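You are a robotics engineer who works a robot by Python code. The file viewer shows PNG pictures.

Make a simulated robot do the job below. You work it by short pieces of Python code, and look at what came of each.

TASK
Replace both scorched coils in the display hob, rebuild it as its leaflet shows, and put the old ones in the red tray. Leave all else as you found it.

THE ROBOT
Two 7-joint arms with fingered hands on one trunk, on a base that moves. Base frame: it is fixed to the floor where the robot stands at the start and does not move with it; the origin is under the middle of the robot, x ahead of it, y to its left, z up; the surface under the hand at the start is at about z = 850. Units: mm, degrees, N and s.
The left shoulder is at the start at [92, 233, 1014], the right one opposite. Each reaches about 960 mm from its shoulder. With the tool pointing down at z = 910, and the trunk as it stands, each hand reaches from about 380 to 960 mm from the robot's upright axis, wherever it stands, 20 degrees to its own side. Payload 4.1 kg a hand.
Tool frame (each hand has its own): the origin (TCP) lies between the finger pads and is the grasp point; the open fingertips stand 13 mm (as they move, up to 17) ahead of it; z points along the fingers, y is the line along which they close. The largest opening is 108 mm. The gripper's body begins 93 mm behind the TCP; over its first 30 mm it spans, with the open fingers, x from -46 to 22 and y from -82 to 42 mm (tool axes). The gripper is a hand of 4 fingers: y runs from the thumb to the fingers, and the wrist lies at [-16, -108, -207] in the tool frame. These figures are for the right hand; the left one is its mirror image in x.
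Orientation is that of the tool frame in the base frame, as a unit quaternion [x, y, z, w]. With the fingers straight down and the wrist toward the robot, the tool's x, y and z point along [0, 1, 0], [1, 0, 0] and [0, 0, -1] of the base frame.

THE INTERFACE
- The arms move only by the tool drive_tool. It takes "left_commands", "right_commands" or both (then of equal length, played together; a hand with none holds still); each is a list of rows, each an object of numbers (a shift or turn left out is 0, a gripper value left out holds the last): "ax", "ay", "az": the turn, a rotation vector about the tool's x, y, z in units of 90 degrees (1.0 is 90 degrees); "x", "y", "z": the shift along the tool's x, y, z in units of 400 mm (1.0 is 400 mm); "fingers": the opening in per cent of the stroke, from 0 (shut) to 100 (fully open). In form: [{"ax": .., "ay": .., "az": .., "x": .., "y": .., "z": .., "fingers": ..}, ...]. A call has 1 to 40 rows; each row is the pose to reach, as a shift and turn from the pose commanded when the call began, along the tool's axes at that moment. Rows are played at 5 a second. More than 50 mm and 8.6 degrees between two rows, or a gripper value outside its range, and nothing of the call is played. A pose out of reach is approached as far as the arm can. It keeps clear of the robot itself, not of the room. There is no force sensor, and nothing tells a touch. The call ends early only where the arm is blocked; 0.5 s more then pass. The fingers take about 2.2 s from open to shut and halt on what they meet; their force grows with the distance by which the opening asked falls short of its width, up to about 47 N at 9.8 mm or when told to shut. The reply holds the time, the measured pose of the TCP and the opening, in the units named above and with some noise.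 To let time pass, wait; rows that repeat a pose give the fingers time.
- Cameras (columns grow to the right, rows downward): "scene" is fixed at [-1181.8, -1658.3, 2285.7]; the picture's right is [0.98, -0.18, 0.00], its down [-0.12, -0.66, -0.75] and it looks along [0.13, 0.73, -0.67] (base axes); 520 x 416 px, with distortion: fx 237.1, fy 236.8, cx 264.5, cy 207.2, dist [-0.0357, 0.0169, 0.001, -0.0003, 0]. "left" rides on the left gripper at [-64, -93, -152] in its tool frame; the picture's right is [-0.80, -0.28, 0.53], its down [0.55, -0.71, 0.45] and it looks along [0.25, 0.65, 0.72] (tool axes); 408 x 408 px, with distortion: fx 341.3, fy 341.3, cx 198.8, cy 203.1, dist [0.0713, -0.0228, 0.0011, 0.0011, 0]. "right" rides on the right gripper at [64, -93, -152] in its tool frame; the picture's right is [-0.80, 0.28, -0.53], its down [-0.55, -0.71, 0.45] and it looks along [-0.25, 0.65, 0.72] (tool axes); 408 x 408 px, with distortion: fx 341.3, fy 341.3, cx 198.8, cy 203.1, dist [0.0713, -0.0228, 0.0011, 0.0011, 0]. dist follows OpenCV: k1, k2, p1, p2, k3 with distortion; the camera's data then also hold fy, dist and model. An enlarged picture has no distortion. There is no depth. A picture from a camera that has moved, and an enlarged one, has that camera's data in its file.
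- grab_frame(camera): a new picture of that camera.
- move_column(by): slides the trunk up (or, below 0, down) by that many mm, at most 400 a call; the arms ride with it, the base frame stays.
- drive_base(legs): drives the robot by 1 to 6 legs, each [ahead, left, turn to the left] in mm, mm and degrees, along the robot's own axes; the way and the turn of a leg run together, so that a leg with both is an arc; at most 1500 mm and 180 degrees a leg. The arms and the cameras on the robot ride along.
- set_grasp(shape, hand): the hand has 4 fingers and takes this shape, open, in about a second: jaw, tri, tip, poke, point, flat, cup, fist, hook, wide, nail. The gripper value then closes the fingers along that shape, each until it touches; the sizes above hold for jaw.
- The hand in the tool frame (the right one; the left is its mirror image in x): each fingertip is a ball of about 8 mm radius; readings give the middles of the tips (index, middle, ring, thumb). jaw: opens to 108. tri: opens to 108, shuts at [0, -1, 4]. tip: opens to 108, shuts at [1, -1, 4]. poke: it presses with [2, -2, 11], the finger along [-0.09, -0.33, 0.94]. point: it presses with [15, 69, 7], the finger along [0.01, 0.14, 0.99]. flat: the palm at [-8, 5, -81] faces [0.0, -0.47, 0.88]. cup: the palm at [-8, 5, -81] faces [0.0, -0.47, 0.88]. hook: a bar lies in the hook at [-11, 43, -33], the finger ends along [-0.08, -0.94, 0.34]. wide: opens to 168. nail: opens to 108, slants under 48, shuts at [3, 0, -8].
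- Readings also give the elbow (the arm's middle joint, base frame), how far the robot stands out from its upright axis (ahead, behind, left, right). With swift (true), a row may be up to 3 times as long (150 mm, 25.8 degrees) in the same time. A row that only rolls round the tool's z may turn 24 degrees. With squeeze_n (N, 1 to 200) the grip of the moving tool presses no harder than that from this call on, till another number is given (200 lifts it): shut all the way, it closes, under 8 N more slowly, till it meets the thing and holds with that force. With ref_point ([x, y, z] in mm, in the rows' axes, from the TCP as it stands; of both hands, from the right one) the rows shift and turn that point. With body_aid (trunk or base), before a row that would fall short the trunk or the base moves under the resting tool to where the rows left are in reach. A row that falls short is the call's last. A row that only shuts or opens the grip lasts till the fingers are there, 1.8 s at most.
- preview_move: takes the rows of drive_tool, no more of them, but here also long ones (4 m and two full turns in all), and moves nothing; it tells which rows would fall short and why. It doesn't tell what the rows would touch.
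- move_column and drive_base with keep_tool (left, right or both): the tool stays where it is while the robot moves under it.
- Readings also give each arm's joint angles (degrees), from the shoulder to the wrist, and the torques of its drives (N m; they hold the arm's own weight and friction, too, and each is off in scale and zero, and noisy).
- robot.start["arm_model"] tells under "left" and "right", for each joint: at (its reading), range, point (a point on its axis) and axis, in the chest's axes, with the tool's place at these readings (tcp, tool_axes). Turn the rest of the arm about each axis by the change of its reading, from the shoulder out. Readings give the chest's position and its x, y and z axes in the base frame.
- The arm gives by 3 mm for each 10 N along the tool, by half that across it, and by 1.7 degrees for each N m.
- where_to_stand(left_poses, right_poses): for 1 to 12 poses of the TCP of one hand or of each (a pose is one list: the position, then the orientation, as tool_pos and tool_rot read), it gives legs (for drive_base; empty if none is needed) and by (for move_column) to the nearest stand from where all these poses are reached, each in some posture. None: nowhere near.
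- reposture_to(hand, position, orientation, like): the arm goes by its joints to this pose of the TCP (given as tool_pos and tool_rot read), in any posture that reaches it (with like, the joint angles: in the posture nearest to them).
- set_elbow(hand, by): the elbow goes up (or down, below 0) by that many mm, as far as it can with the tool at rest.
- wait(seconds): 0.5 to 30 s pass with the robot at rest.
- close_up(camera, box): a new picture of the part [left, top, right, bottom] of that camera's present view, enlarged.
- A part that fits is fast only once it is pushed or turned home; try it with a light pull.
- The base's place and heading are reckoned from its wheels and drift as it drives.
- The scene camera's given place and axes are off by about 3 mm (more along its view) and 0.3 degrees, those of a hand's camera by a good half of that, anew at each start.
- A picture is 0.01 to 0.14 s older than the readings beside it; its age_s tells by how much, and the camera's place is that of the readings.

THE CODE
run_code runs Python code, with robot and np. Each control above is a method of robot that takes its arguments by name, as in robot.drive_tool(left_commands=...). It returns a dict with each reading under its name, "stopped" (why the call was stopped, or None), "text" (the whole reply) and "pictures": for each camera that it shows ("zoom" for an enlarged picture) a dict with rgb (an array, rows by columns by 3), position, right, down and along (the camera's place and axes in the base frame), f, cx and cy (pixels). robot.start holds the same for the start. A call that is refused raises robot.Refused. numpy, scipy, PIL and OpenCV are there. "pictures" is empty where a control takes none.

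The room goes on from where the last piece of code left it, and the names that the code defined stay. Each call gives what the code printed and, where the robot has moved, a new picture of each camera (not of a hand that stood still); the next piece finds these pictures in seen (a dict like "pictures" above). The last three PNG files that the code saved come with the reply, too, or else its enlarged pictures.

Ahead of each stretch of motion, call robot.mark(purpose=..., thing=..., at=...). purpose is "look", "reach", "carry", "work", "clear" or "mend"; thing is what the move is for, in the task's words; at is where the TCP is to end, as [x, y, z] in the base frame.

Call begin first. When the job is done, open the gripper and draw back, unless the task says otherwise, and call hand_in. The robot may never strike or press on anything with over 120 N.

Request:
begin()

```text
The code runs in /workdir/runs/start0.
t: 0.0
left_tool_pos: [675.1, -8.2, 1059.8]
left_tool_rot: [0.707, 0.707, 0.0, -0.001]
left_grip_width: 107.7
left_shape: jaw
left_fingertips: [[-8.8, 60.9, 4.3], [10.4, 61.1, 3.8], [27.7, 61.6, 0.1], [7.7, -61.0, 2.9]]
left_joint angles: [90.0, 25.1, -39.1, 93.3, 53.3, -115.0, 66.8]
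left_joint torques: [19.15, 4.99, 6.15, 1.64, -0.75, 0.61, 0.02]
left_elbow: [475.7, 254.8, 1043.5]
right_tool_pos: [414.0, -531.1, 1017.7]
right_tool_rot: [0.707, 0.707, 0.0, -0.001]
right_grip_width: 107.5
right_shape: jaw
right_fingertips: [[8.9, 59.7, 3.4], [-9.8, 62.0, 4.5], [-27.4, 62.8, -0.3], [-7.4, -60.7, 2.2]]
right_joint angles: [31.4, 147.0, -52.3, 109.7, -25.2, 39.0, 149.6]
right_joint torques: [2.3, 13.59, 6.17, -7.49, 0.91, -0.76, 0.08]
right_elbow: [-22.0, -474.6, 1281.3]
trunk travel left (down, up): [-500.0, 440.0]
robot x, y, heading: [-2.4, 1.8, 0.1]
stands out: [756.0, 289.0, 327.0, 661.0]
chest position: [2.5, -1.7, 992.1]
chest axes: [[1.0, 0.0, -0.0031], [0.0, 1.0, 0.0019], [0.0031, -0.0019, 1.0]]
at 0 s; pictures: scene, right, left
```

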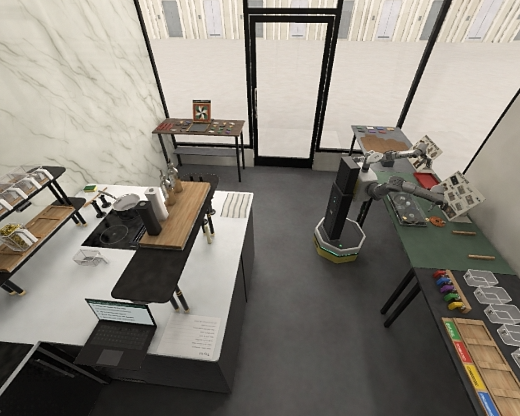

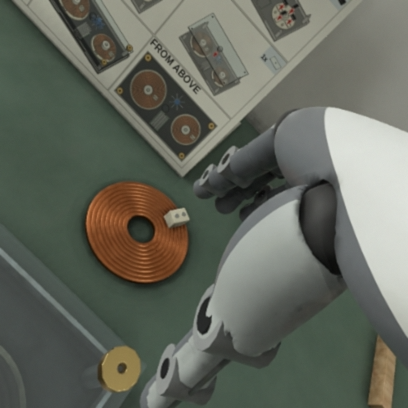

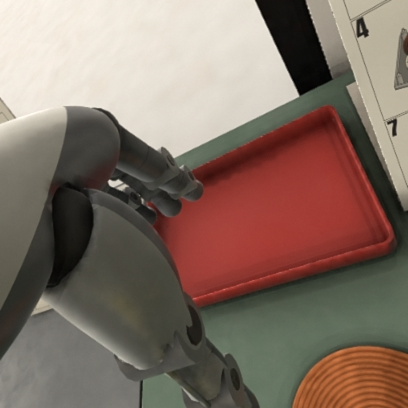

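```python
from PIL import Image
import numpy as np, cv2
print(robot.start.keys())
print(robot.start['arm_model'])
def save(p,name,scale=1):
    im=Image.fromarray(p['rgb'] if isinstance(p,dict) else p)
    if scale!=1: im=im.resize((int(im.width*scale),int(im.height*scale)),Image.LANCZOS)
    im.save(name)
r=robot.close_up(camera='scene',box=[370,120,500,250])
print({k:v for k,v in r['pictures']['zoom'].items() if k!='rgb'}, r['pictures']['zoom']['rgb'].shape)
save(r['pictures']['zoom'],'a.png',2)
r=robot.close_up(camera='scene',box=[425,160,495,230])
save(r['pictures']['zoom'],'b.png',2)
r=robot.close_up(camera='scene',box=[380,175,450,245])
save(r['pictures']['zoom'],'c.png',2)
```

```text
dict_keys(['stopped', 'text', 't', 'left_tool_pos', 'left_tool_rot', 'left_grip_width', 'left_shape', 'left_fingertips', 'left_joint angles', 'left_joint torques', 'left_elbow', 'right_tool_pos', 'right_tool_rot', 'right_grip_width', 'right_shape', 'right_fingertips', 'right_joint angles', 'right_joint torques', 'right_elbow', 'trunk travel left (down, up)', 'robot x, y, heading', 'stands out', 'chest position', 'chest axes', 'pictures', 'arm_model'])
{'left': {'at': [89.99, 25.06, -39.12, 93.33, 53.27, -115.04, 66.85], 'range': [[-66.0, 170.0], [-23.0, 147.0], [-147.0, 147.0], [2.0, 144.0], [-164.0, 164.0], [-115.0, 115.0], [-172.0, 172.0]], 'point': [[66.9, 167.5, 0.2], [88.6, 234.7, 20.9], [202.4, 249.7, 25.9], [470.5, 258.8, 55.0], [504.7, 173.6, 116.0], [558.5, 12.6, 276.8], [591.8, 12.5, 233.0]], 'axis': [[0.0009, -0.9559, -0.2937], [-0.0028, -0.2937, 0.9559], [-0.9905, -0.1309, -0.0432], [0.1087, -0.5492, -0.8286], [-0.0272, 0.8316, -0.5548], [-0.7314, -0.3948, -0.556], [-0.6059, 0.0019, 0.7956]], 'slides': [False, False, False, False, False, False, False], 'tcp': [667.7, -4.1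, 70.4], 'tool_axes': [[-0.0003, 1.0, -0.0026], [1.0, 0.0003, 0.0051], [0.0051, -0.0026, -1.0]]}, 'right': {'at': [31.42, 147.01, -52.33, 109.72, -25.15, 39.01, 149.59], 'range': [[-66.0, 170.0], [-23.0, 147.0], [-147.0, 147.0], [2.0, 144.0], [-164.0, 164.0], [-115.0, 115.0], [-172.0, 172.0]], 'point': [[66.9, -163.8, 0.8], [78.2, -236.5, 4.0], [39.6, -302.0, 90.1], [-24.0, -472.2, 289.6], [70.3, -528.6, 281.0], [299.2, -543.9, 236.1], [332.5, -544.0, 192.3]], 'axis': [[-0.0009, -0.9548, 0.2973], [-0.8518, -0.155, -0.5004], [-0.3362, -0.5708, 0.7491], [0.4288, 0.6154, 0.6614], [0.9028, -0.319, -0.2885], [0.4023, 0.8634, 0.3044], [0.6058, -0.0018, -0.7956]], 'slides': [False, False, False, False, False, False, False], 'tcp': [408.4, -528.2, 29.6], 'tool_axes': [[-0.0004, 1.0, -0.0026], [1.0, 0.0004, 0.005], [0.005, -0.0026, -1.0]]}}
{'position': array([-1181.8, -1658.3,  2285.7]), 'right': array([ 0.9843, -0.1766,  0.    ]), 'down': array([-0.1178, -0.6562, -0.7453]), 'along': array([ 0.1317,  0.7336, -0.6667]), 'f': 744.9, 'cx': -284.7, 'cy': 280.8, 'age_s': 0.051} (417, 520, 3)
at 0 s; pictures: a.png, b.png, c.png
```

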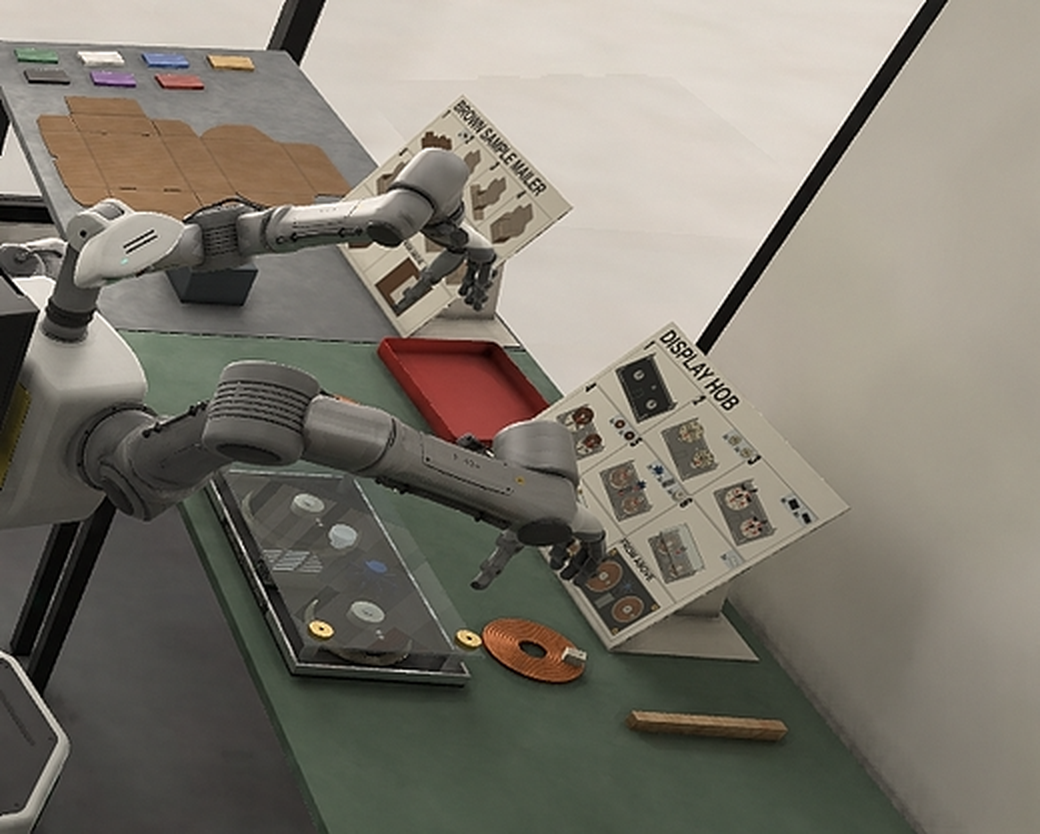

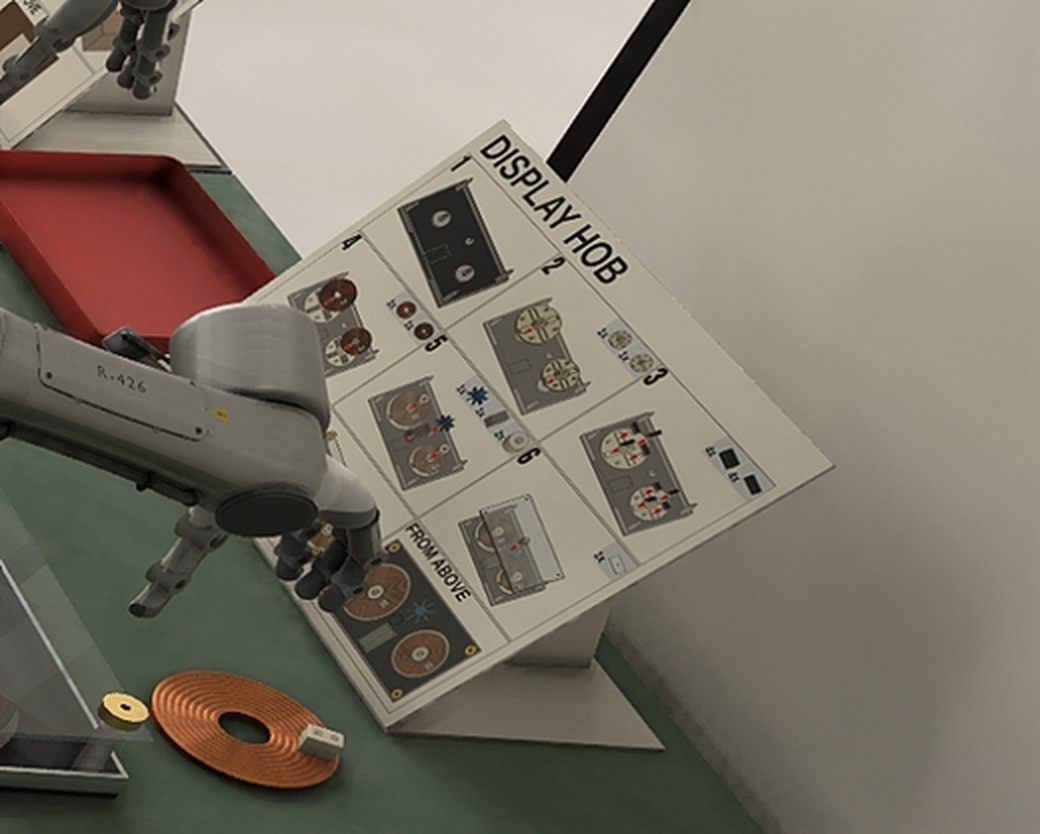

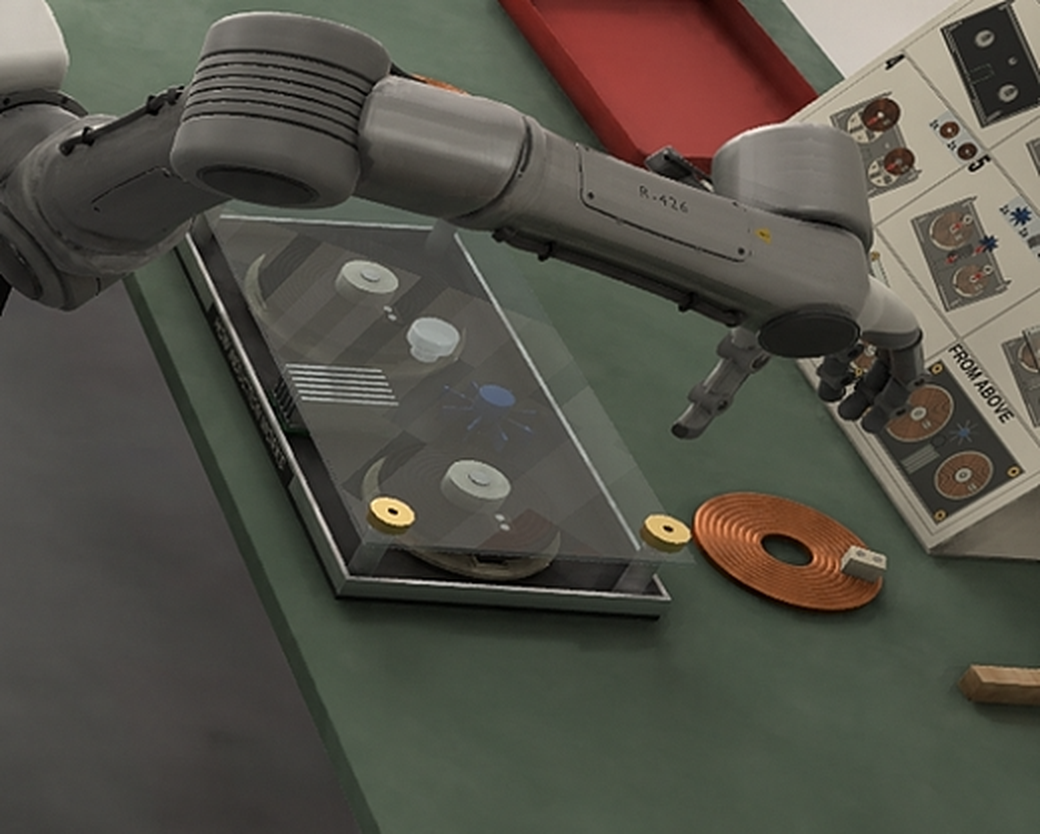

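```python
def zoom(cam,box,name=None,scale=2):
    r=robot.close_up(camera=cam,box=[int(b) for b in box])
    p=r['pictures']['zoom']
    if name: save(p,name,scale)
    return p
p=zoom('right',[30,0,230,200],'a.png',2.4)
p=zoom('right',[170,0,370,200],'b.png',2.4)
p=zoom('left',[0,0,408,408],'c.png',2)
for c in ['left','right']:
    print(c,{k:v for k,v in robot.start['pictures'][c].items() if k!='rgb'})
```

```text
left {'position': array([ 581.8,  -72.2, 1209.2]), 'right': array([-0.2835, -0.7981, -0.5316]), 'down': array([-0.7072,  0.5485, -0.4462]), 'along': array([ 0.6477,  0.2494, -0.7199]), 'f': 341.3, 'cx': 198.8, 'cy': 203.1, 'fy': 341.3, 'dist': array([ 0.0713, -0.0228,  0.0011,  0.0011,  0.    ]), 'model': 'radial', 'age_s': 0.029}
right {'position': array([ 322.5, -467.7, 1171. ]), 'right': array([ 0.2839, -0.7978,  0.532 ]), 'down': array([-0.7065, -0.5491, -0.4464]), 'along': array([ 0.6483, -0.2492, -0.7195]), 'f': 341.3, 'cx': 198.8, 'cy': 203.1, 'fy': 341.3, 'dist': array([ 0.0713, -0.0228,  0.0011,  0.0011,  0.    ]), 'model': 'radial', 'age_s': 0.047}
at 0 s; pictures: a.png, b.png, c.png
```

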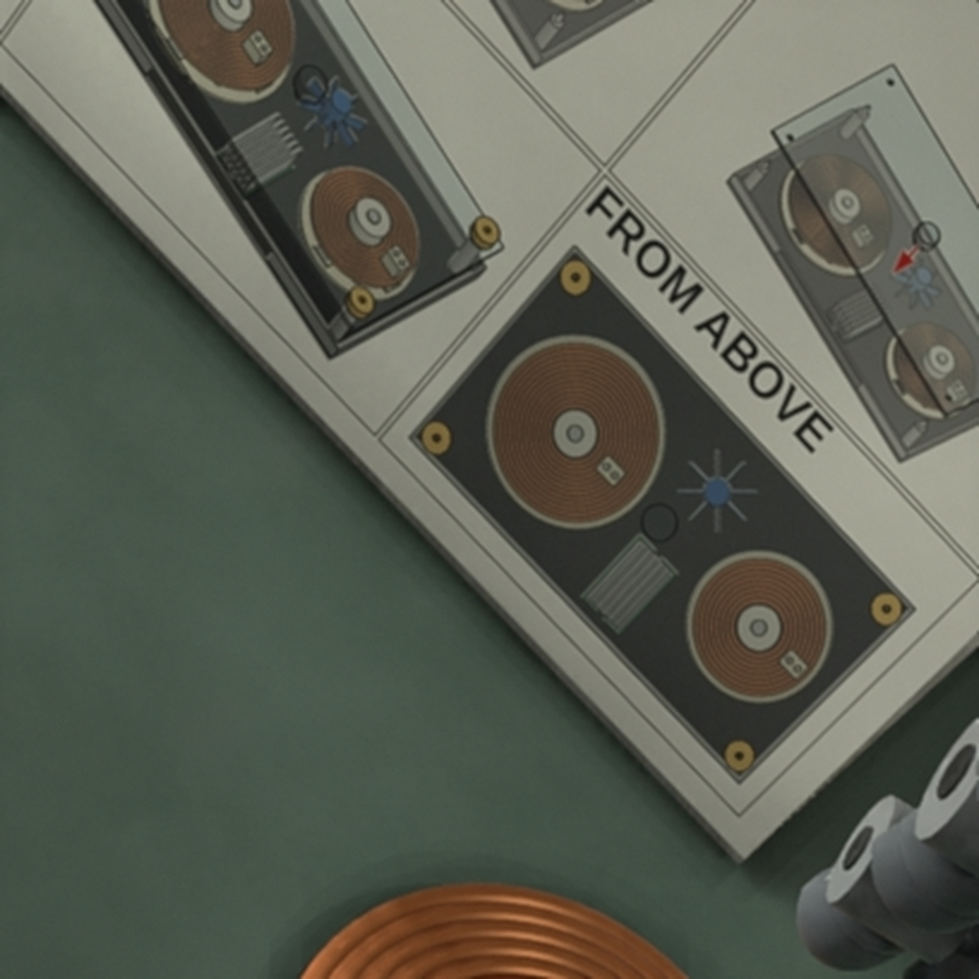

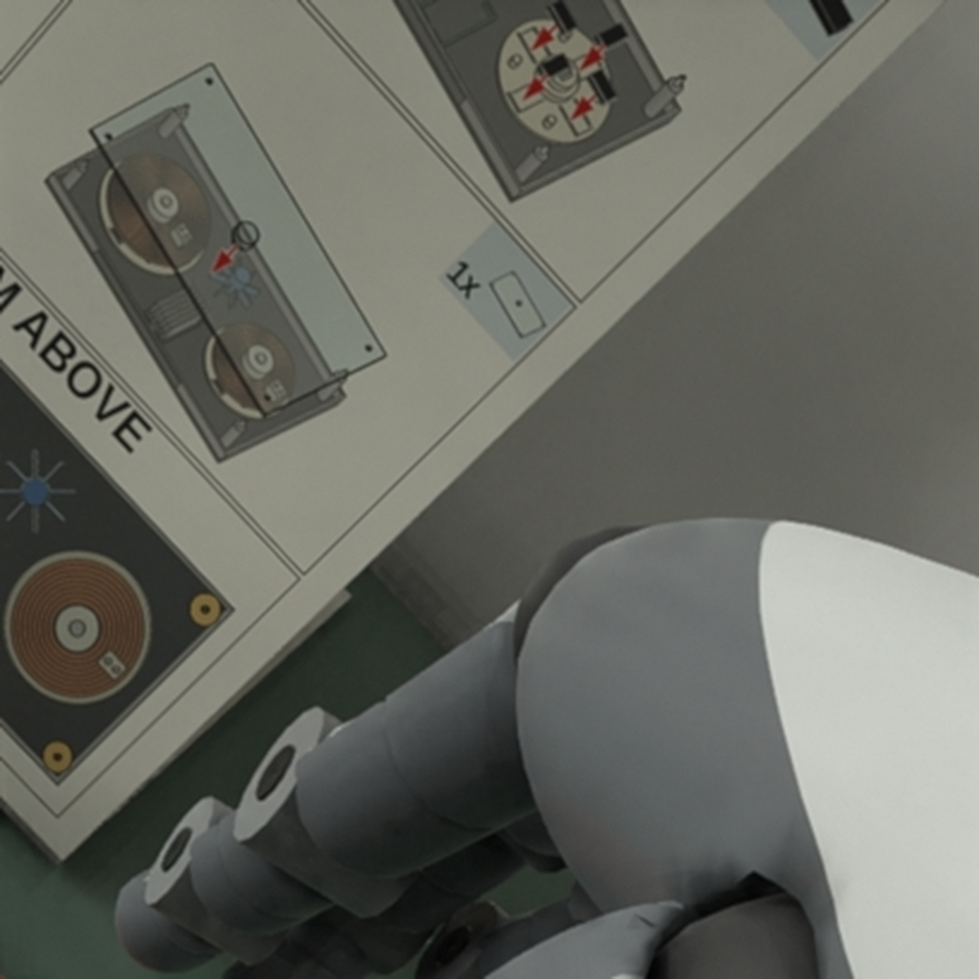

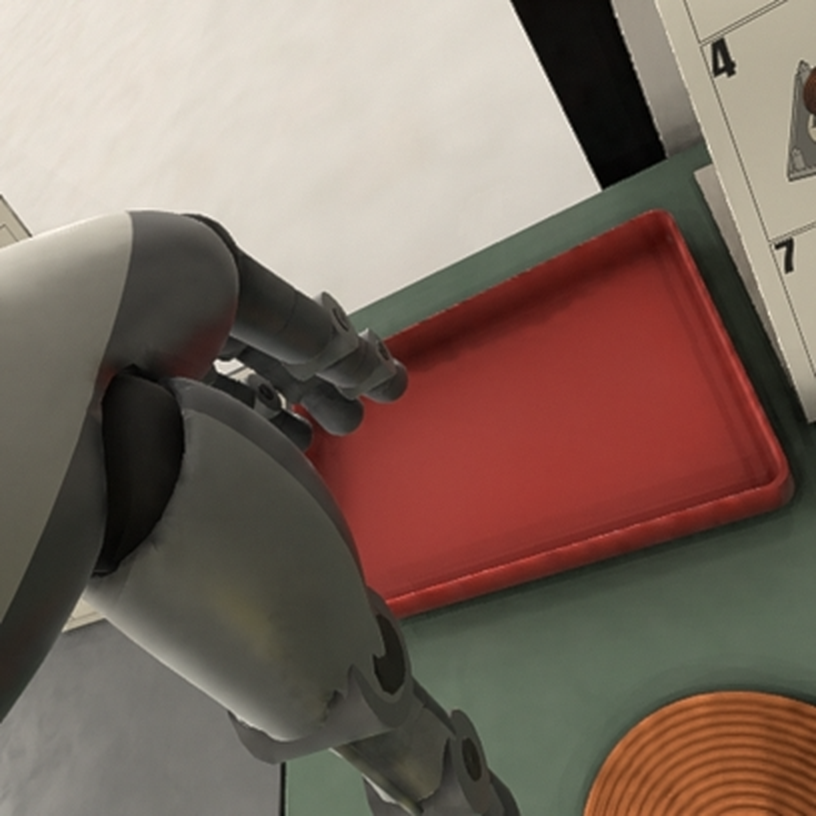

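```python
from scipy.spatial.transform import Rotation as Rot
def camR(p):
    R=np.array([p['right'],p['down'],p['along']],float)
    U,S,Vt=np.linalg.svd(R); return U@Vt
def Kd(p):
    K=np.array([[p['f'],0,p['cx']],[0,p.get('fy',p['f']),p['cy']],[0,0,1]],float)
    d=np.array(p.get('dist',np.zeros(5)),float)
    return K,d
def ray(p,u,v):
    K,d=Kd(p)
    n=cv2.undistortPoints(np.array([[[u,v]]],float),K,d)[0,0]
    r=camR(p).T@np.array([n[0],n[1],1.]); return np.array(p['position'],float), r/np.linalg.norm(r)
def onz(p,u,v,z):
    o,r=ray(p,u,v); return o+r*(z-o[2])/r[2]
def proj(p,P):
    P=np.atleast_2d(np.array(P,float)); K,d=Kd(p)
    c=(P-np.array(p['position']))@camR(p).T
    x=c[:,0]/c[:,2]; y=c[:,1]/c[:,2]; r2=x*x+y*y
    k=1+d[0]*r2+d[1]*r2*r2+d[4]*r2**3
    xd=x*k+2*d[2]*x*y+d[3]*(r2+2*x*x); yd=y*k+d[2]*(r2+2*y*y)+2*d[3]*x*y
    uv=np.stack([K[0,0]*xd+K[0,2],K[1,1]*yd+K[1,2]],1)
    uv[(c[:,2]<=0)|(r2>3)]=-1e4
    return uv
def tri(obs):
    A=np.zeros((3,3));b=np.zeros(3);L=[]
    for p,u,v in obs:
        o,r=ray(p,u,v); M=np.eye(3)-np.outer(r,r); A+=M;b+=M@o;L.append((o,M))
    X=np.linalg.solve(A,b); return X,[round(float(np.linalg.norm(M@(X-o))),2) for o,M in L]
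def topview(p,x0,x1,y0,y1,z,s=2,name=None,grid=50):
    # picture: up = +x, left = +y
    xs=np.arange(x1,x0,-1/s); ys=np.arange(y1,y0,-1/s)
    X,Y=np.meshgrid(xs,ys,indexing='ij')
    uv=proj(p,np.stack([X.ravel(),Y.ravel(),np.full(X.size,z)],1)).astype(np.float32)
    im=cv2.remap(p['rgb'],uv[:,0].reshape(X.shape),uv[:,1].reshape(X.shape),cv2.INTER_CUBIC)
    im=np.ascontiguousarray(im)
    if grid:
        ov=im.copy()
        for x in np.arange(np.ceil(x0/grid)*grid,x1,grid):
            r=int(round((x1-x)*s)); cv2.line(ov,(0,r),(im.shape[1],r),(255,255,0),1)
        for y in np.arange(np.ceil(y0/grid)*grid,y1,grid):
            c=int(round((y1-y)*s)); cv2.line(ov,(c,0),(c,im.shape[0]),(255,255,0),1)
        im=cv2.addWeighted(im,0.7,ov,0.3,0)
        for x in np.arange(np.ceil(x0/grid)*grid,x1,grid):
            cv2.putText(im,str(int(x)),(2,int((x1-x)*s)-2),0,0.4,(255,255,0),1)
        for y in np.arange(np.ceil(y0/grid)*grid,y1,grid):
            cv2.putText(im,str(int(y)),(int((y1-y)*s)+2,12),0,0.4,(255,255,0),1)
    if name: Image.fromarray(im).save(name)
    return im
S0=robot.start['pictures']
ps=zoom('scene',[370,150,520,280])
topview(ps,200,1000,-1100,300,850,s=1,name='a.png',grid=100)
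topview(S0['right'],200,900,-900,-200,850,s=1.4,name='b.png')
topview(S0['left'],500,1000,-400,200,850,s=1.6,name='c.png')
```

```text
at 0 s; pictures: a.png, b.png, c.png
```

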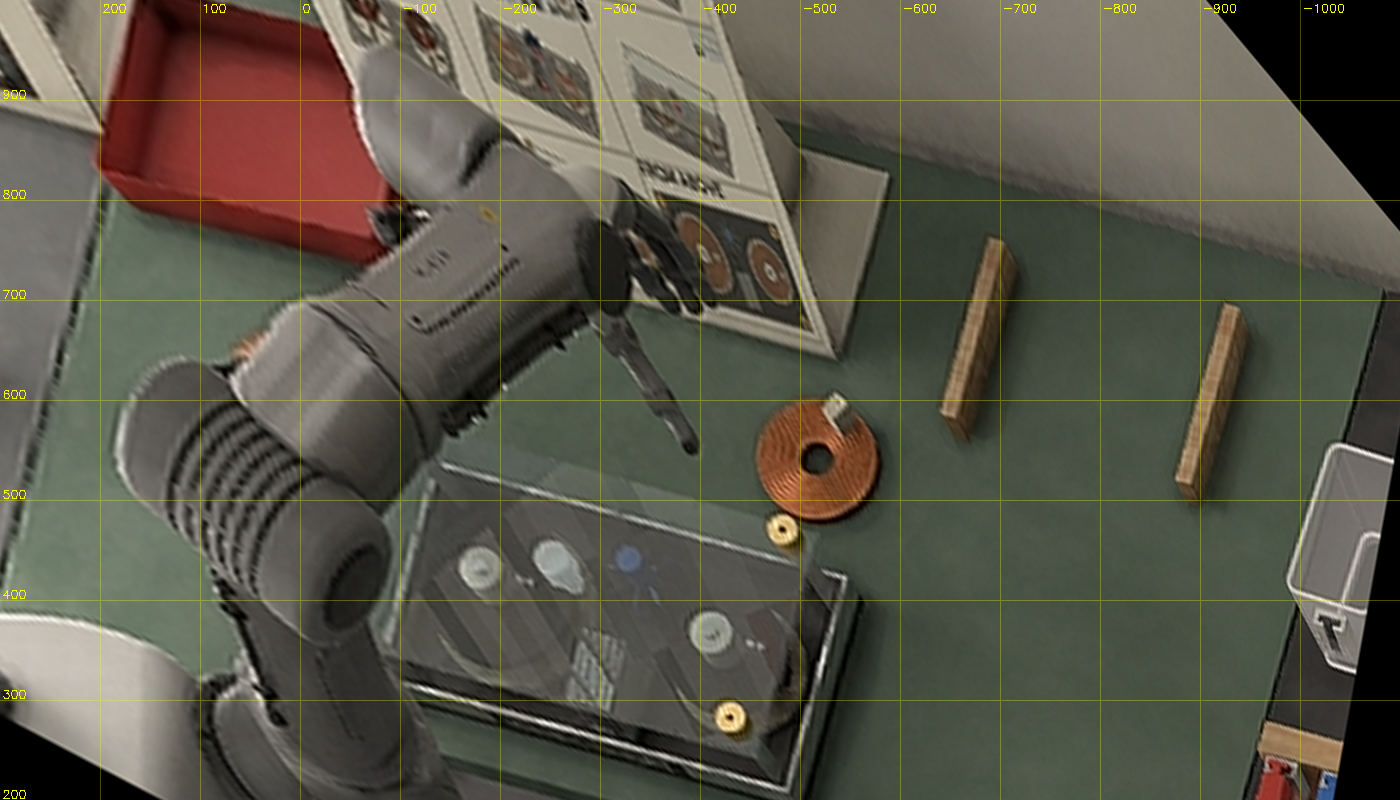

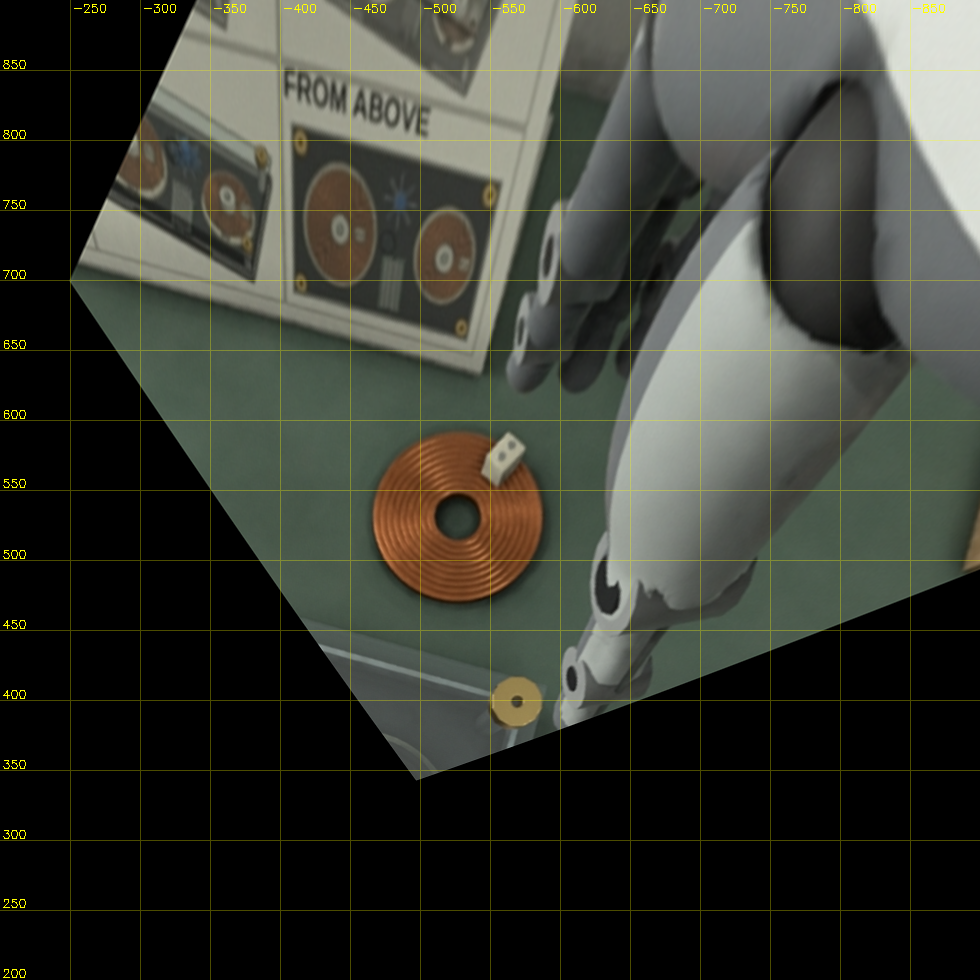

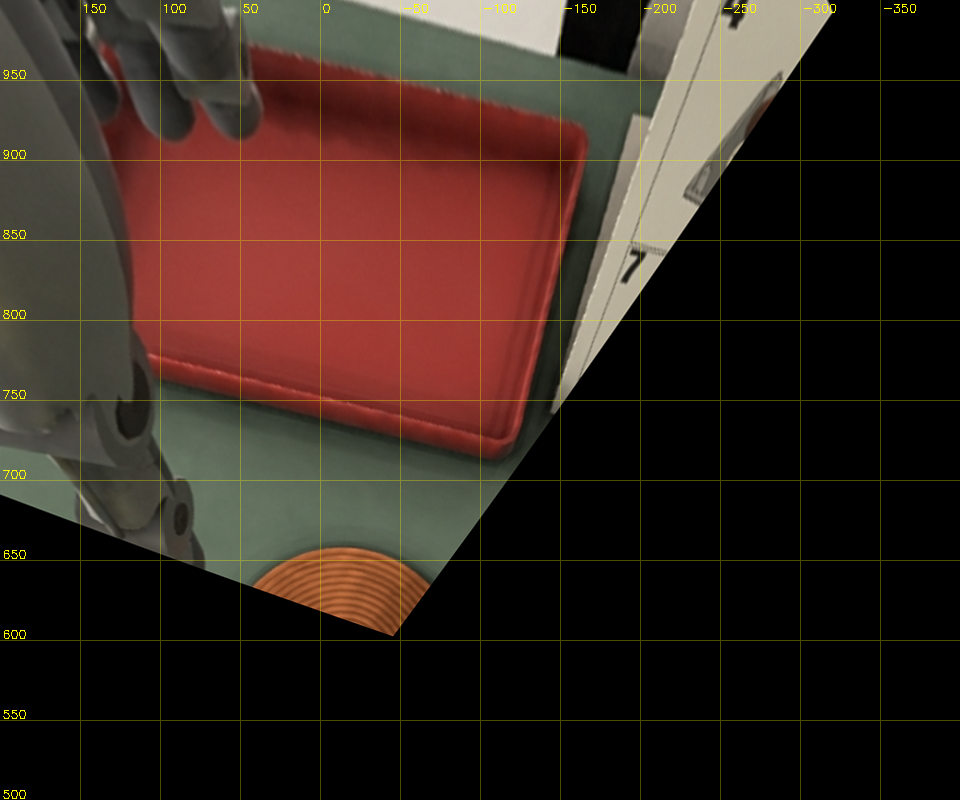

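```python
AM=robot.start['arm_model']
def fk_chest(hand,q,full=False):
    m=AM[hand]; R=np.eye(3); t=np.zeros(3); pts=[]; axs=[]
    for i in range(7):
        a=np.array(m['axis'][i]); a=a/np.linalg.norm(a); p=np.array(m['point'][i])
        pts.append(R@p+t); axs.append(R@a)
        Ri=Rot.from_rotvec(a*np.radians(q[i]-m['at'][i])).as_matrix()
        t=R@(p-Ri@p)+t; R=R@Ri
    P=R@np.array(m['tcp'])+t; Rt=R@np.array(m['tool_axes']).T
    return (P,Rt,np.array(pts),np.array(axs)) if full else (P,Rt)
def ik_chest(hand,P,Rt,q0,iters=150,margin=3):
    rng=np.array(AM[hand]['range']); lo=rng[:,0]+margin; hi=rng[:,1]-margin
    q=np.clip(np.array(q0,float),lo,hi)
    for it in range(iters):
        p,R,pts,axs=fk_chest(hand,q,True)
        e=np.r_[P-p,200*Rot.from_matrix(Rt@R.T).as_rotvec()]
        if np.linalg.norm(e)<0.3: return q,True
        J=np.vstack([np.cross(axs,p-pts).T,200*axs.T])
        free=np.ones(7,bool)
        for k in range(3):
            Jf=J*free
            dq=np.degrees(Jf.T@np.linalg.solve(Jf@Jf.T+25*np.eye(6),e))
            bad=((q<=lo+1e-6)&(dq<0))|((q>=hi-1e-6)&(dq>0))
            if not (bad&free).any(): break
            free&=~bad
        s=np.abs(dq).max()
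        if s>12: dq*=12/s
        q=np.clip(q+dq,lo,hi)
    return q,False
R0=np.array([[0,1,0],[1,0,0],[0,0,-1.]]).T
def Rdown(yaw,pitch=0,roll=0):
    # yaw about base z; pitch>0 leans the fingers forward (tool z toward tool y); roll about tool y
    return Rot.from_euler('z',yaw,degrees=True).as_matrix()@R0@Rot.from_euler('x',-pitch,degrees=True).as_matrix()@Rot.from_euler('y',roll,degrees=True).as_matrix()
def quat(R): return Rot.from_matrix(R).as_quat().tolist()
for h in ['left','right']:
    print(h,fk_chest(h,robot.start[h+'_joint angles'],True)[2].round())
p1=zoom('scene',[380,175,450,245]); 
# nut (back right) and coil hole, leaflet corner by two cameras
pr=S0['right']
print('nut',tri([(p1,665/2,529/2),(pr,121,368)]))
print('coil',tri([(p1,787/2,547/2),(pr,140.5,228.5)]))
print('leaflet corner',tri([(p1,930/2,552/2),(pr,182,176)]))
p=zoom('scene',[400,120,490,230],'a.png',2)
```

```text
left [[ 67. 168.   0.]
 [ 89. 235.  21.]
 [202. 250.  26.]
 [470. 259.  55.]
 [505. 174. 116.]
 [559.  13. 277.]
 [592.  13. 233.]]
right [[  67. -164.    1.]
 [  78. -237.    4.]
 [  40. -302.   90.]
 [ -24. -472.  290.]
 [  70. -529.  281.]
 [ 299. -544.  236.]
 [ 333. -544.  192.]]
nut (array([ 381.24569329, -545.34422498,  925.37210678]), [0.44, 0.44])
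coil (array([ 525.9010625 , -525.3716372 ,  861.57564469]), [2.34, 2.34])
leaflet corner (array([ 633.59376681, -542.71167772,  853.83120816]), [2.05, 2.05])
at 0 s; pictures: a.png
```

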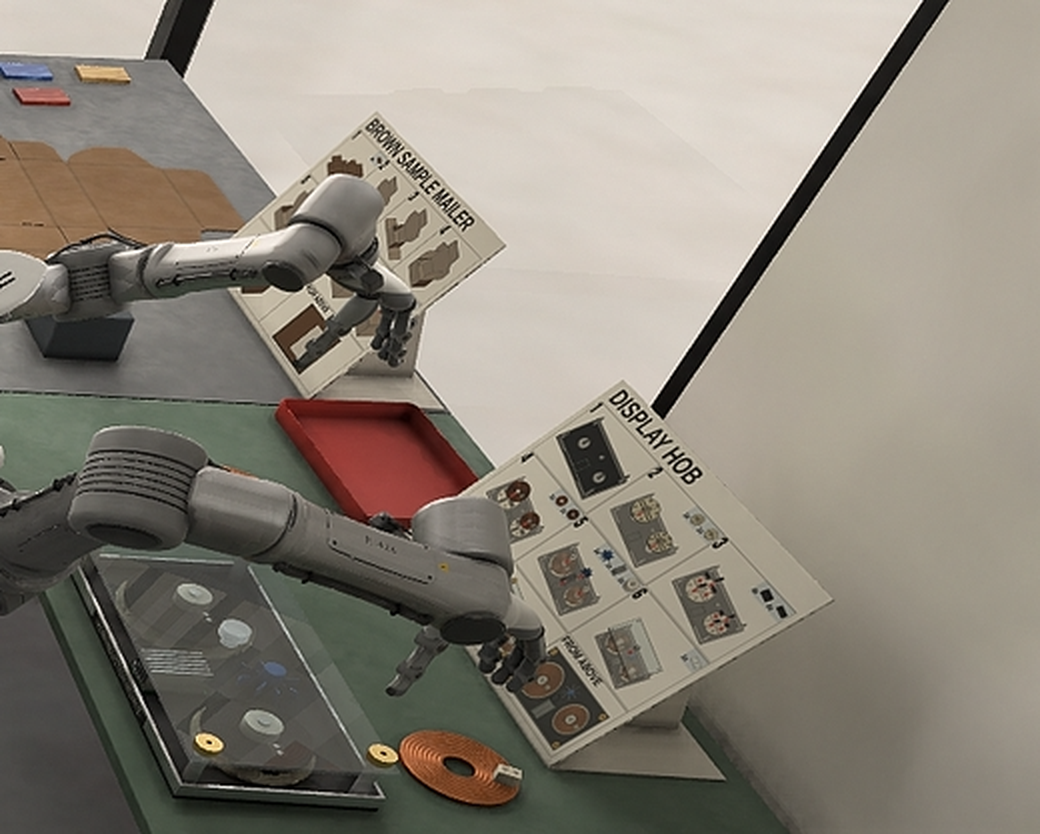

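```python
TH=np.radians(-14.3)
ea=np.array([np.cos(TH),np.sin(TH),0]); eb=np.array([-np.sin(TH),np.cos(TH),0]); ez=np.array([0,0,1.])
def onplane(p,u,v,P0,n):
    o,r=ray(p,u,v); return o+r*((np.array(P0)-o)@n)/(r@n)
pl=zoom('scene',[415,155,495,230])
pb=zoom('scene',[425,160,495,230])
C0=onz(pb,385/2,728/2,853); TR=onplane(pb,834/2,466/2,C0,eb); TL=onplane(pb,503/2,120/2,TR,ea)
print(C0,TR,TL,(TR-C0)@ea,(TR-C0)@ez,(TL-TR)@eb)
def planeview(p,O,ex,ey,w,h,s,name=None):
    xs=np.arange(0,w,1/s); ys=np.arange(0,h,1/s); Y,X=np.meshgrid(ys,xs,indexing='ij')
    P=np.array(O)+X.ravel()[:,None]*ex+Y.ravel()[:,None]*ey
    uv=proj(p,P).astype(np.float32)
    im=cv2.remap(p['rgb'],uv[:,0].reshape(X.shape),uv[:,1].reshape(X.shape),cv2.INTER_CUBIC)
    if name: Image.fromarray(im).save(name)
    return im
dn=(C0-TR)/np.linalg.norm(C0-TR)
planeview(pl,TL,-eb,dn,np.linalg.norm(TL-TR),np.linalg.norm(C0-TR),3,'a.png');
def B(P): P=np.array(P); return np.round([P@ea,P@eb,P[2]],1)
for nm,uv,z in [('nutFR',(391,511),925),('nutBR',(665,529),925),('knob',(433,331),935),('capL',(367,276),900),('capR',(476,477),900),('fan',(497,396),890)]:
    print(nm,B(onz(p1,uv[0]/2,uv[1]/2,z)))
```

```text
[ 638.72255618 -538.77674294  853.        ] [ 789.86760143 -577.30313188 1110.53133377] [ 890.87506119 -181.03508038 1118.21669306] 155.97790660643722 257.5313337743878 408.9387185898093
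nutFR [ 321.7 -429.2  925. ]
nutBR [ 505.  -433.9  925. ]
knob [ 416.5 -240.3  935. ]
capL [ 420.2 -133.   900. ]
capR [ 415.4 -361.7  900. ]
fan [ 474.2 -258.7  890. ]
at 0 s; pictures: a.png
```

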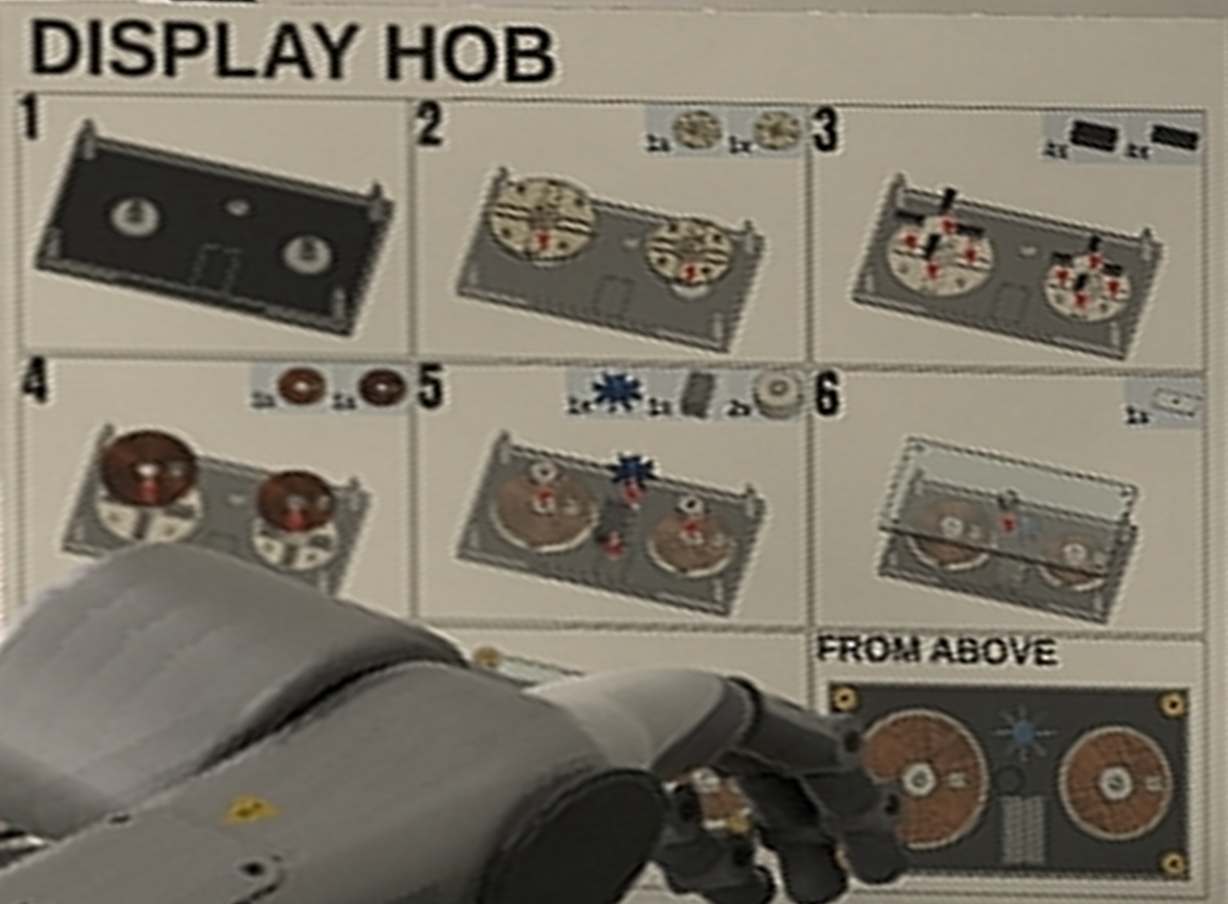

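```python
import time
def sweep(hand,P,q0,yaws,pitch=0):
    q=q0; out=[]
    for y in yaws:
        q2,ok=ik_chest(hand,P,Rdown(y,pitch),q,iters=60)
        if not ok: break
        q=q2; out.append((y,q.copy()))
    return out
rng_=np.random.default_rng(0)
def ik_multi(hand,P,R,n=12):
    rg=np.array(AM[hand]['range']); sols=[]
    for i in range(n):
        q,ok=ik_chest(hand,P,R,rng_.uniform(rg[:,0],rg[:,1]),iters=80)
        if ok: sols.append(q)
    return sols
def follow(hand,q,P1,R1,n=15):
    P0,R_0=fk_chest(hand,q); rv=Rot.from_matrix(R1@R_0.T).as_rotvec()
    for s in np.linspace(0,1,n+1)[1:]:
        q,ok=ik_chest(hand,P0+(P1-P0)*s,Rot.from_rotvec(rv*s).as_matrix()@R_0,q,iters=60)
        if not ok: return q,False
    return q,True
t0=time.time()
for dz in [0,200,350]:
  for dist in [480,570,660]:
    for hand,sg in [('right',-1),('left',1)]:
        res=[]
        for da in [-92,92]:
            P=np.array([dist+da,sg*192,920-992-dz])
            q,ok=follow(hand,np.array(robot.start[hand+'_joint angles']),P,Rdown(0))
            if not ok: res.append('x'); continue
            a=sweep(hand,P,q,range(0,200,10)); b=sweep(hand,P,q,range(0,-200,-10))
            res.append((b[-1][0],a[-1][0],q.round().astype(int).tolist()))
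        print(dz,dist,hand,res)
print(time.time()-t0)
```

```text
0 480 right ['x', 'x']
0 480 left ['x', (-190, 130, [62, 56, -35, 134, 61, -108, 74])]
0 570 right ['x', 'x']
0 570 left ['x', (-160, 140, [65, 50, -37, 116, 54, -102, 62])]
0 660 right ['x', 'x']
0 660 left [(-190, 130, [62, 56, -35, 134, 61, -108, 74]), (-110, 110, [70, 44, -41, 95, 51, -94, 52])]
200 480 right ['x', 'x']
200 480 left ['x', (-190, 80, [42, 53, -51, 132, 32, -91, 73])]
200 570 right ['x', 'x']
200 570 left ['x', (-190, 100, [47, 48, -50, 114, 35, -85, 65])]
200 660 right ['x', 'x']
200 660 left [(-190, 80, [41, 53, -51, 132, 31, -92, 74]), (-110, 120, [54, 41, -50, 95, 37, -77, 56])]
350 480 right ['x', 'x']
350 480 left ['x', (-190, 80, [32, 48, -62, 118, 15, -75, 75])]
350 570 right ['x', 'x']
350 570 left [(-190, 60, [27, 53, -68, 131, 6, -81, 83]), (-190, 110, [39, 43, -59, 102, 21, -69, 67])]
350 660 right ['x', 'x']
350 660 left [(-190, 80, [32, 49, -62, 118, 14, -75, 76]), (-90, 100, [46, 35, -57, 82, 27, -62, 58])]
2.1521682739257812
at 0 s; pictures: none, as the robot has not moved
```

```python
np.set_printoptions(linewidth=200,suppress=True,precision=2)
for dz in [250]:
  for dist in [600]:
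    for hand,sg in [('right',-1),('left',1)]:
        for da in [-92,92]:
            P=np.array([dist+da,sg*192,920-992-dz])
            print(hand,P)
            for q in sorted(ik_multi(hand,P,Rdown(0),30),key=lambda q:q[0]):
                a=sweep(hand,P,q,range(0,200,10)); b=sweep(hand,P,q,range(0,-200,-10))
                print('  ',q.round(),b[-1][0],a[-1][0],fk_chest(hand,q,True)[2][3].round())
```

```text
right [ 508 -192 -322]
   [  14.  -19.   -1.  129.  -21. -104.   -8.] -60 190 [ 176. -106. -344.]
   [  16.   24.   -5.  130. -161.  104. -157.] -190 90 [ 208. -386. -326.]
   [  16.   24.   -5.  130. -161.  104. -157.] -190 90 [ 208. -386. -326.]
   [  17.   29.  -32.  136.   10. -104.   47.] -60 190 [ 209. -402. -318.]
   [  28.   48.  -27.  128. -147.   93. -128.] -190 90 [ 261. -497. -211.]
   [ 30.  52. -53. 138.  20. -92.  74.] -60 190 [ 260. -506. -201.]
   [  95.   61. -134.  138.   14.  -61.  129.] -60 190 [ 381. -467.  104.]
   [ 102.   57. -142.  137.   12.  -58.  137.] -60 190 [ 391. -441.  132.]
   [ 103.   57. -144.  137.   11.  -57.  138.] -60 190 [ 393. -435.  137.]
right [ 692 -192 -322]
   [ 32.   8. -11.  99.   4. -93.  21.] -150 190 [ 308. -264. -303.]
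   [ 33.   0.  -3.  98.  -3. -93.  12.] -150 190 [ 305. -215. -305.]
   [ 41. -20.  23.  94. -22. -87. -11.] -150 190 [ 309.  -91. -267.]
   [  49.   46.  -40.   91. -139.   74. -137.] -150 30 [ 360. -455. -142.]
   [  99.   51. -132.  106.   33.  -37.  117.] -140 150 [ 420. -404.  112.]
   [ 100.   50. -134.  106.   32.  -36.  119.] -140 150 [ 422. -397.  119.]
   [ 104.   47. -140.  105.   29.  -32.  126.] -140 150 [ 426. -377.  135.]
   [ 106.   45. -144.  104.   26.  -30.  131.] -140 150 [ 428. -364.  144.]
   [ 106.   45. -144.  104.   26.  -30.  131.] -140 150 [ 428. -365.  144.]
   [ 111.   37. -142.   88. -115.   20.  -80.] -150 30 [ 438. -303.  168.]
   [ 112.   36. -144.   88. -116.   19.  -78.] -150 30 [ 438. -294.  171.]
left [ 508  192 -322]
   [  12.    2.  -16.  132.   -7. -108.   17.] -190 60 [ 180.  242. -368.]
   [  12.  -12.   -7.  130.  -17. -105.   -0.] -190 60 [ 175.  150. -358.]
   [  13.   12.  -22.  133.   -0. -107.   28.] -190 60 [ 188.  305. -360.]
   [  13.  -17.   -3.  129.  -20. -104.   -6.] -190 60 [ 175.  121. -349.]
   [  14.   17.  -25.  134.    3. -107.   34.] -190 60 [ 194.  336. -351.]
   [  29.   49.  -28.  128. -147.   93. -127.] -90 190 [ 266.  501. -207.]
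   [  46.   61.  -51.  127. -141.   83. -109.] -90 190 [ 309.  530. -102.]
   [  58.   64.  -66.  127. -139.   77. -100.] -90 190 [332. 528. -44.]
   [  93.   62. -130.  138.   16.  -63.  126.] -190 60 [378. 477.  91.]
   [  95.   61. -134.  138.   15.  -62.  129.] -190 60 [382. 469. 102.]
   [  96.   60. -135.  138.   15.  -61.  130.] -190 60 [384. 466. 106.]
   [  99.   58. -116.  127. -140.   59.  -69.] -90 190 [395. 443. 123.]
   [ 102.   57. -143.  137.   12.  -58.  137.] -190 60 [394. 439. 133.]
   [ 102.   57. -143.  137.   12.  -58.  137.] -190 60 [394. 439. 133.]
   [ 103.   56. -144.  137.   12.  -58.  138.] -190 60 [395. 436. 136.]
   [ 108.   51. -128.  127. -143.   53.  -56.] -90 190 [410. 390. 165.]
   [ 119.   35. -144.  128. -151.   46.  -32.] -90 190 [421. 282. 211.]
left [ 692  192 -322]
   [ 33.  18. -21. 101.  12. -91.  32.] -190 150 [ 315.  322. -288.]
   [ 35.  26. -29. 102.  18. -89.  41.] -190 150 [ 323.  366. -265.]
   [ 38. -16.  16.  95. -18. -89.  -6.] -190 150 [ 306.  119. -282.]
   [ 38.  33. -37. 103.  23. -85.  49.] -190 150 [ 332.  404. -235.]
   [ 40. -19.  21.  94. -22. -88. -10.] -190 150 [ 308.   98. -271.]
   [ 42.  39. -44. 104.  27. -82.  56.] -190 110 [ 341.  430. -204.]
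   [ 43.  40. -46. 105.  29. -81.  58.] -190 110 [ 344.  437. -194.]
   [ 48.  46. -55. 105.  32. -76.  65.] -190 110 [ 354.  458. -155.]
   [ 58.  52. -70. 106.  36. -68.  75.] -190 110 [370. 474. -93.]
   [  64.   53.  -65.   90. -130.   63. -123.] -30 150 [386. 469. -54.]
   [  78.   55.  -86.   90. -124.   53. -113.] -30 150 [404. 455.  17.]
   [  80.   55.  -89.   89. -123.   51. -112.] -30 150 [406. 452.  26.]
   [  99.   50. -132.  106.   33.  -37.  117.] -150 140 [421. 404. 112.]
   [ 109.   40. -137.   88. -114.   25.  -86.] -30 150 [436. 331. 156.]
   [112. -19. 144.  88. -61. -42. -67.] -140 0 [393.   2.  63.]
   [112. -19. 144.  88. -61. -42. -67.] -140 0 [393.   2.  63.]
at 0 s; pictures: none, as the robot has not moved
```

```python
ST=dict(robot.start)
def upd(r):
    for k,v in r.items():
        if k not in ('pictures',): ST[k]=v
    if r.get('stopped'): print('STOPPED:',r['stopped'])
    return r
def W(a,b,z=0): return a*ea+b*eb+z*ez
def leg_to(P,head):
    x,y,h=ST['robot x, y, heading']; th=np.radians(head-h)
    D=np.array([P[0]-x,P[1]-y]); ang=-np.radians(h)-th/2
    k=1 if abs(th)<1e-4 else th/(2*np.sin(th/2))
    v=k*np.array([[np.cos(ang),-np.sin(ang)],[np.sin(ang),np.cos(ang)]])@D
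    return [float(v[0]),float(v[1]),float(head-h)]
for uv in [(252,195),(235,390)]: print('counter',onz(S0['scene'],*uv,900))
L=leg_to(W(-175,-260),-15); print(L)
robot.mark(purpose='reach',thing='display hob',at=W(500,-268,1060).tolist())
r=upd(robot.drive_base(legs=[L])); print(r['text'])
V1={c:robot.grab_frame(camera=c)['pictures'][c] for c in ['left','right','scene']}
V1z=zoom('left',[0,0,408,408],'a.png',2)
V1s=zoom('scene',[375,165,462,235],'b.png',2)
```

```text
counter [-992.51   54.81  900.  ]
counter [-1275.5  -1389.49   900.  ]
[-202.7342045190009, -239.43768856363386, -15.1]
t: 2.7
left_tool_pos: [418.5, -391.2, 1058.4]
left_tool_rot: [0.791, 0.612, 0.0, -0.001]
left_grip_width: 107.7
left_shape: jaw
left_fingertips: [[-8.8, 60.9, 4.3], [10.4, 61.1, 3.8], [27.7, 61.6, 0.1], [7.7, -61.0, 2.9]]
left_joint angles: [90.0, 25.0, -39.2, 93.2, 53.3, -115.0, 66.7]
left_joint torques: [18.79, 4.98, 7.54, 0.83, -0.74, 0.63, 0.07]
left_elbow: [292.3, -82.5, 1047.2]
right_tool_pos: [35.2, -831.7, 1017.9]
right_tool_rot: [0.791, 0.611, 0.0, -0.001]
right_grip_width: 107.5
right_shape: jaw
right_fingertips: [[8.9, 59.7, 3.4], [-9.8, 62.0, 4.5], [-27.4, 62.8, -0.3], [-7.4, -60.7, 2.2]]
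right_joint angles: [31.3, 147.0, -52.2, 109.7, -25.1, 39.1, 149.6]
right_joint torques: [1.96, 13.55, 6.16, -7.27, 0.99, -0.69, 0.05]
right_elbow: [-371.0, -664.6, 1285.3]
trunk travel left (down, up): [-500.0, 440.0]
robot x, y, heading: [-231.3, -215.9, -14.7]
stands out: [757.0, 289.0, 327.0, 661.0]
chest position: [-228.2, -215.8, 993.4]
chest axes: [[0.9675, -0.253, -0.0033], [0.253, 0.9675, 0.0016], [0.0028, -0.0024, 1.0]]
at 3 s; pictures: scene, right, left, a.png, b.png
```

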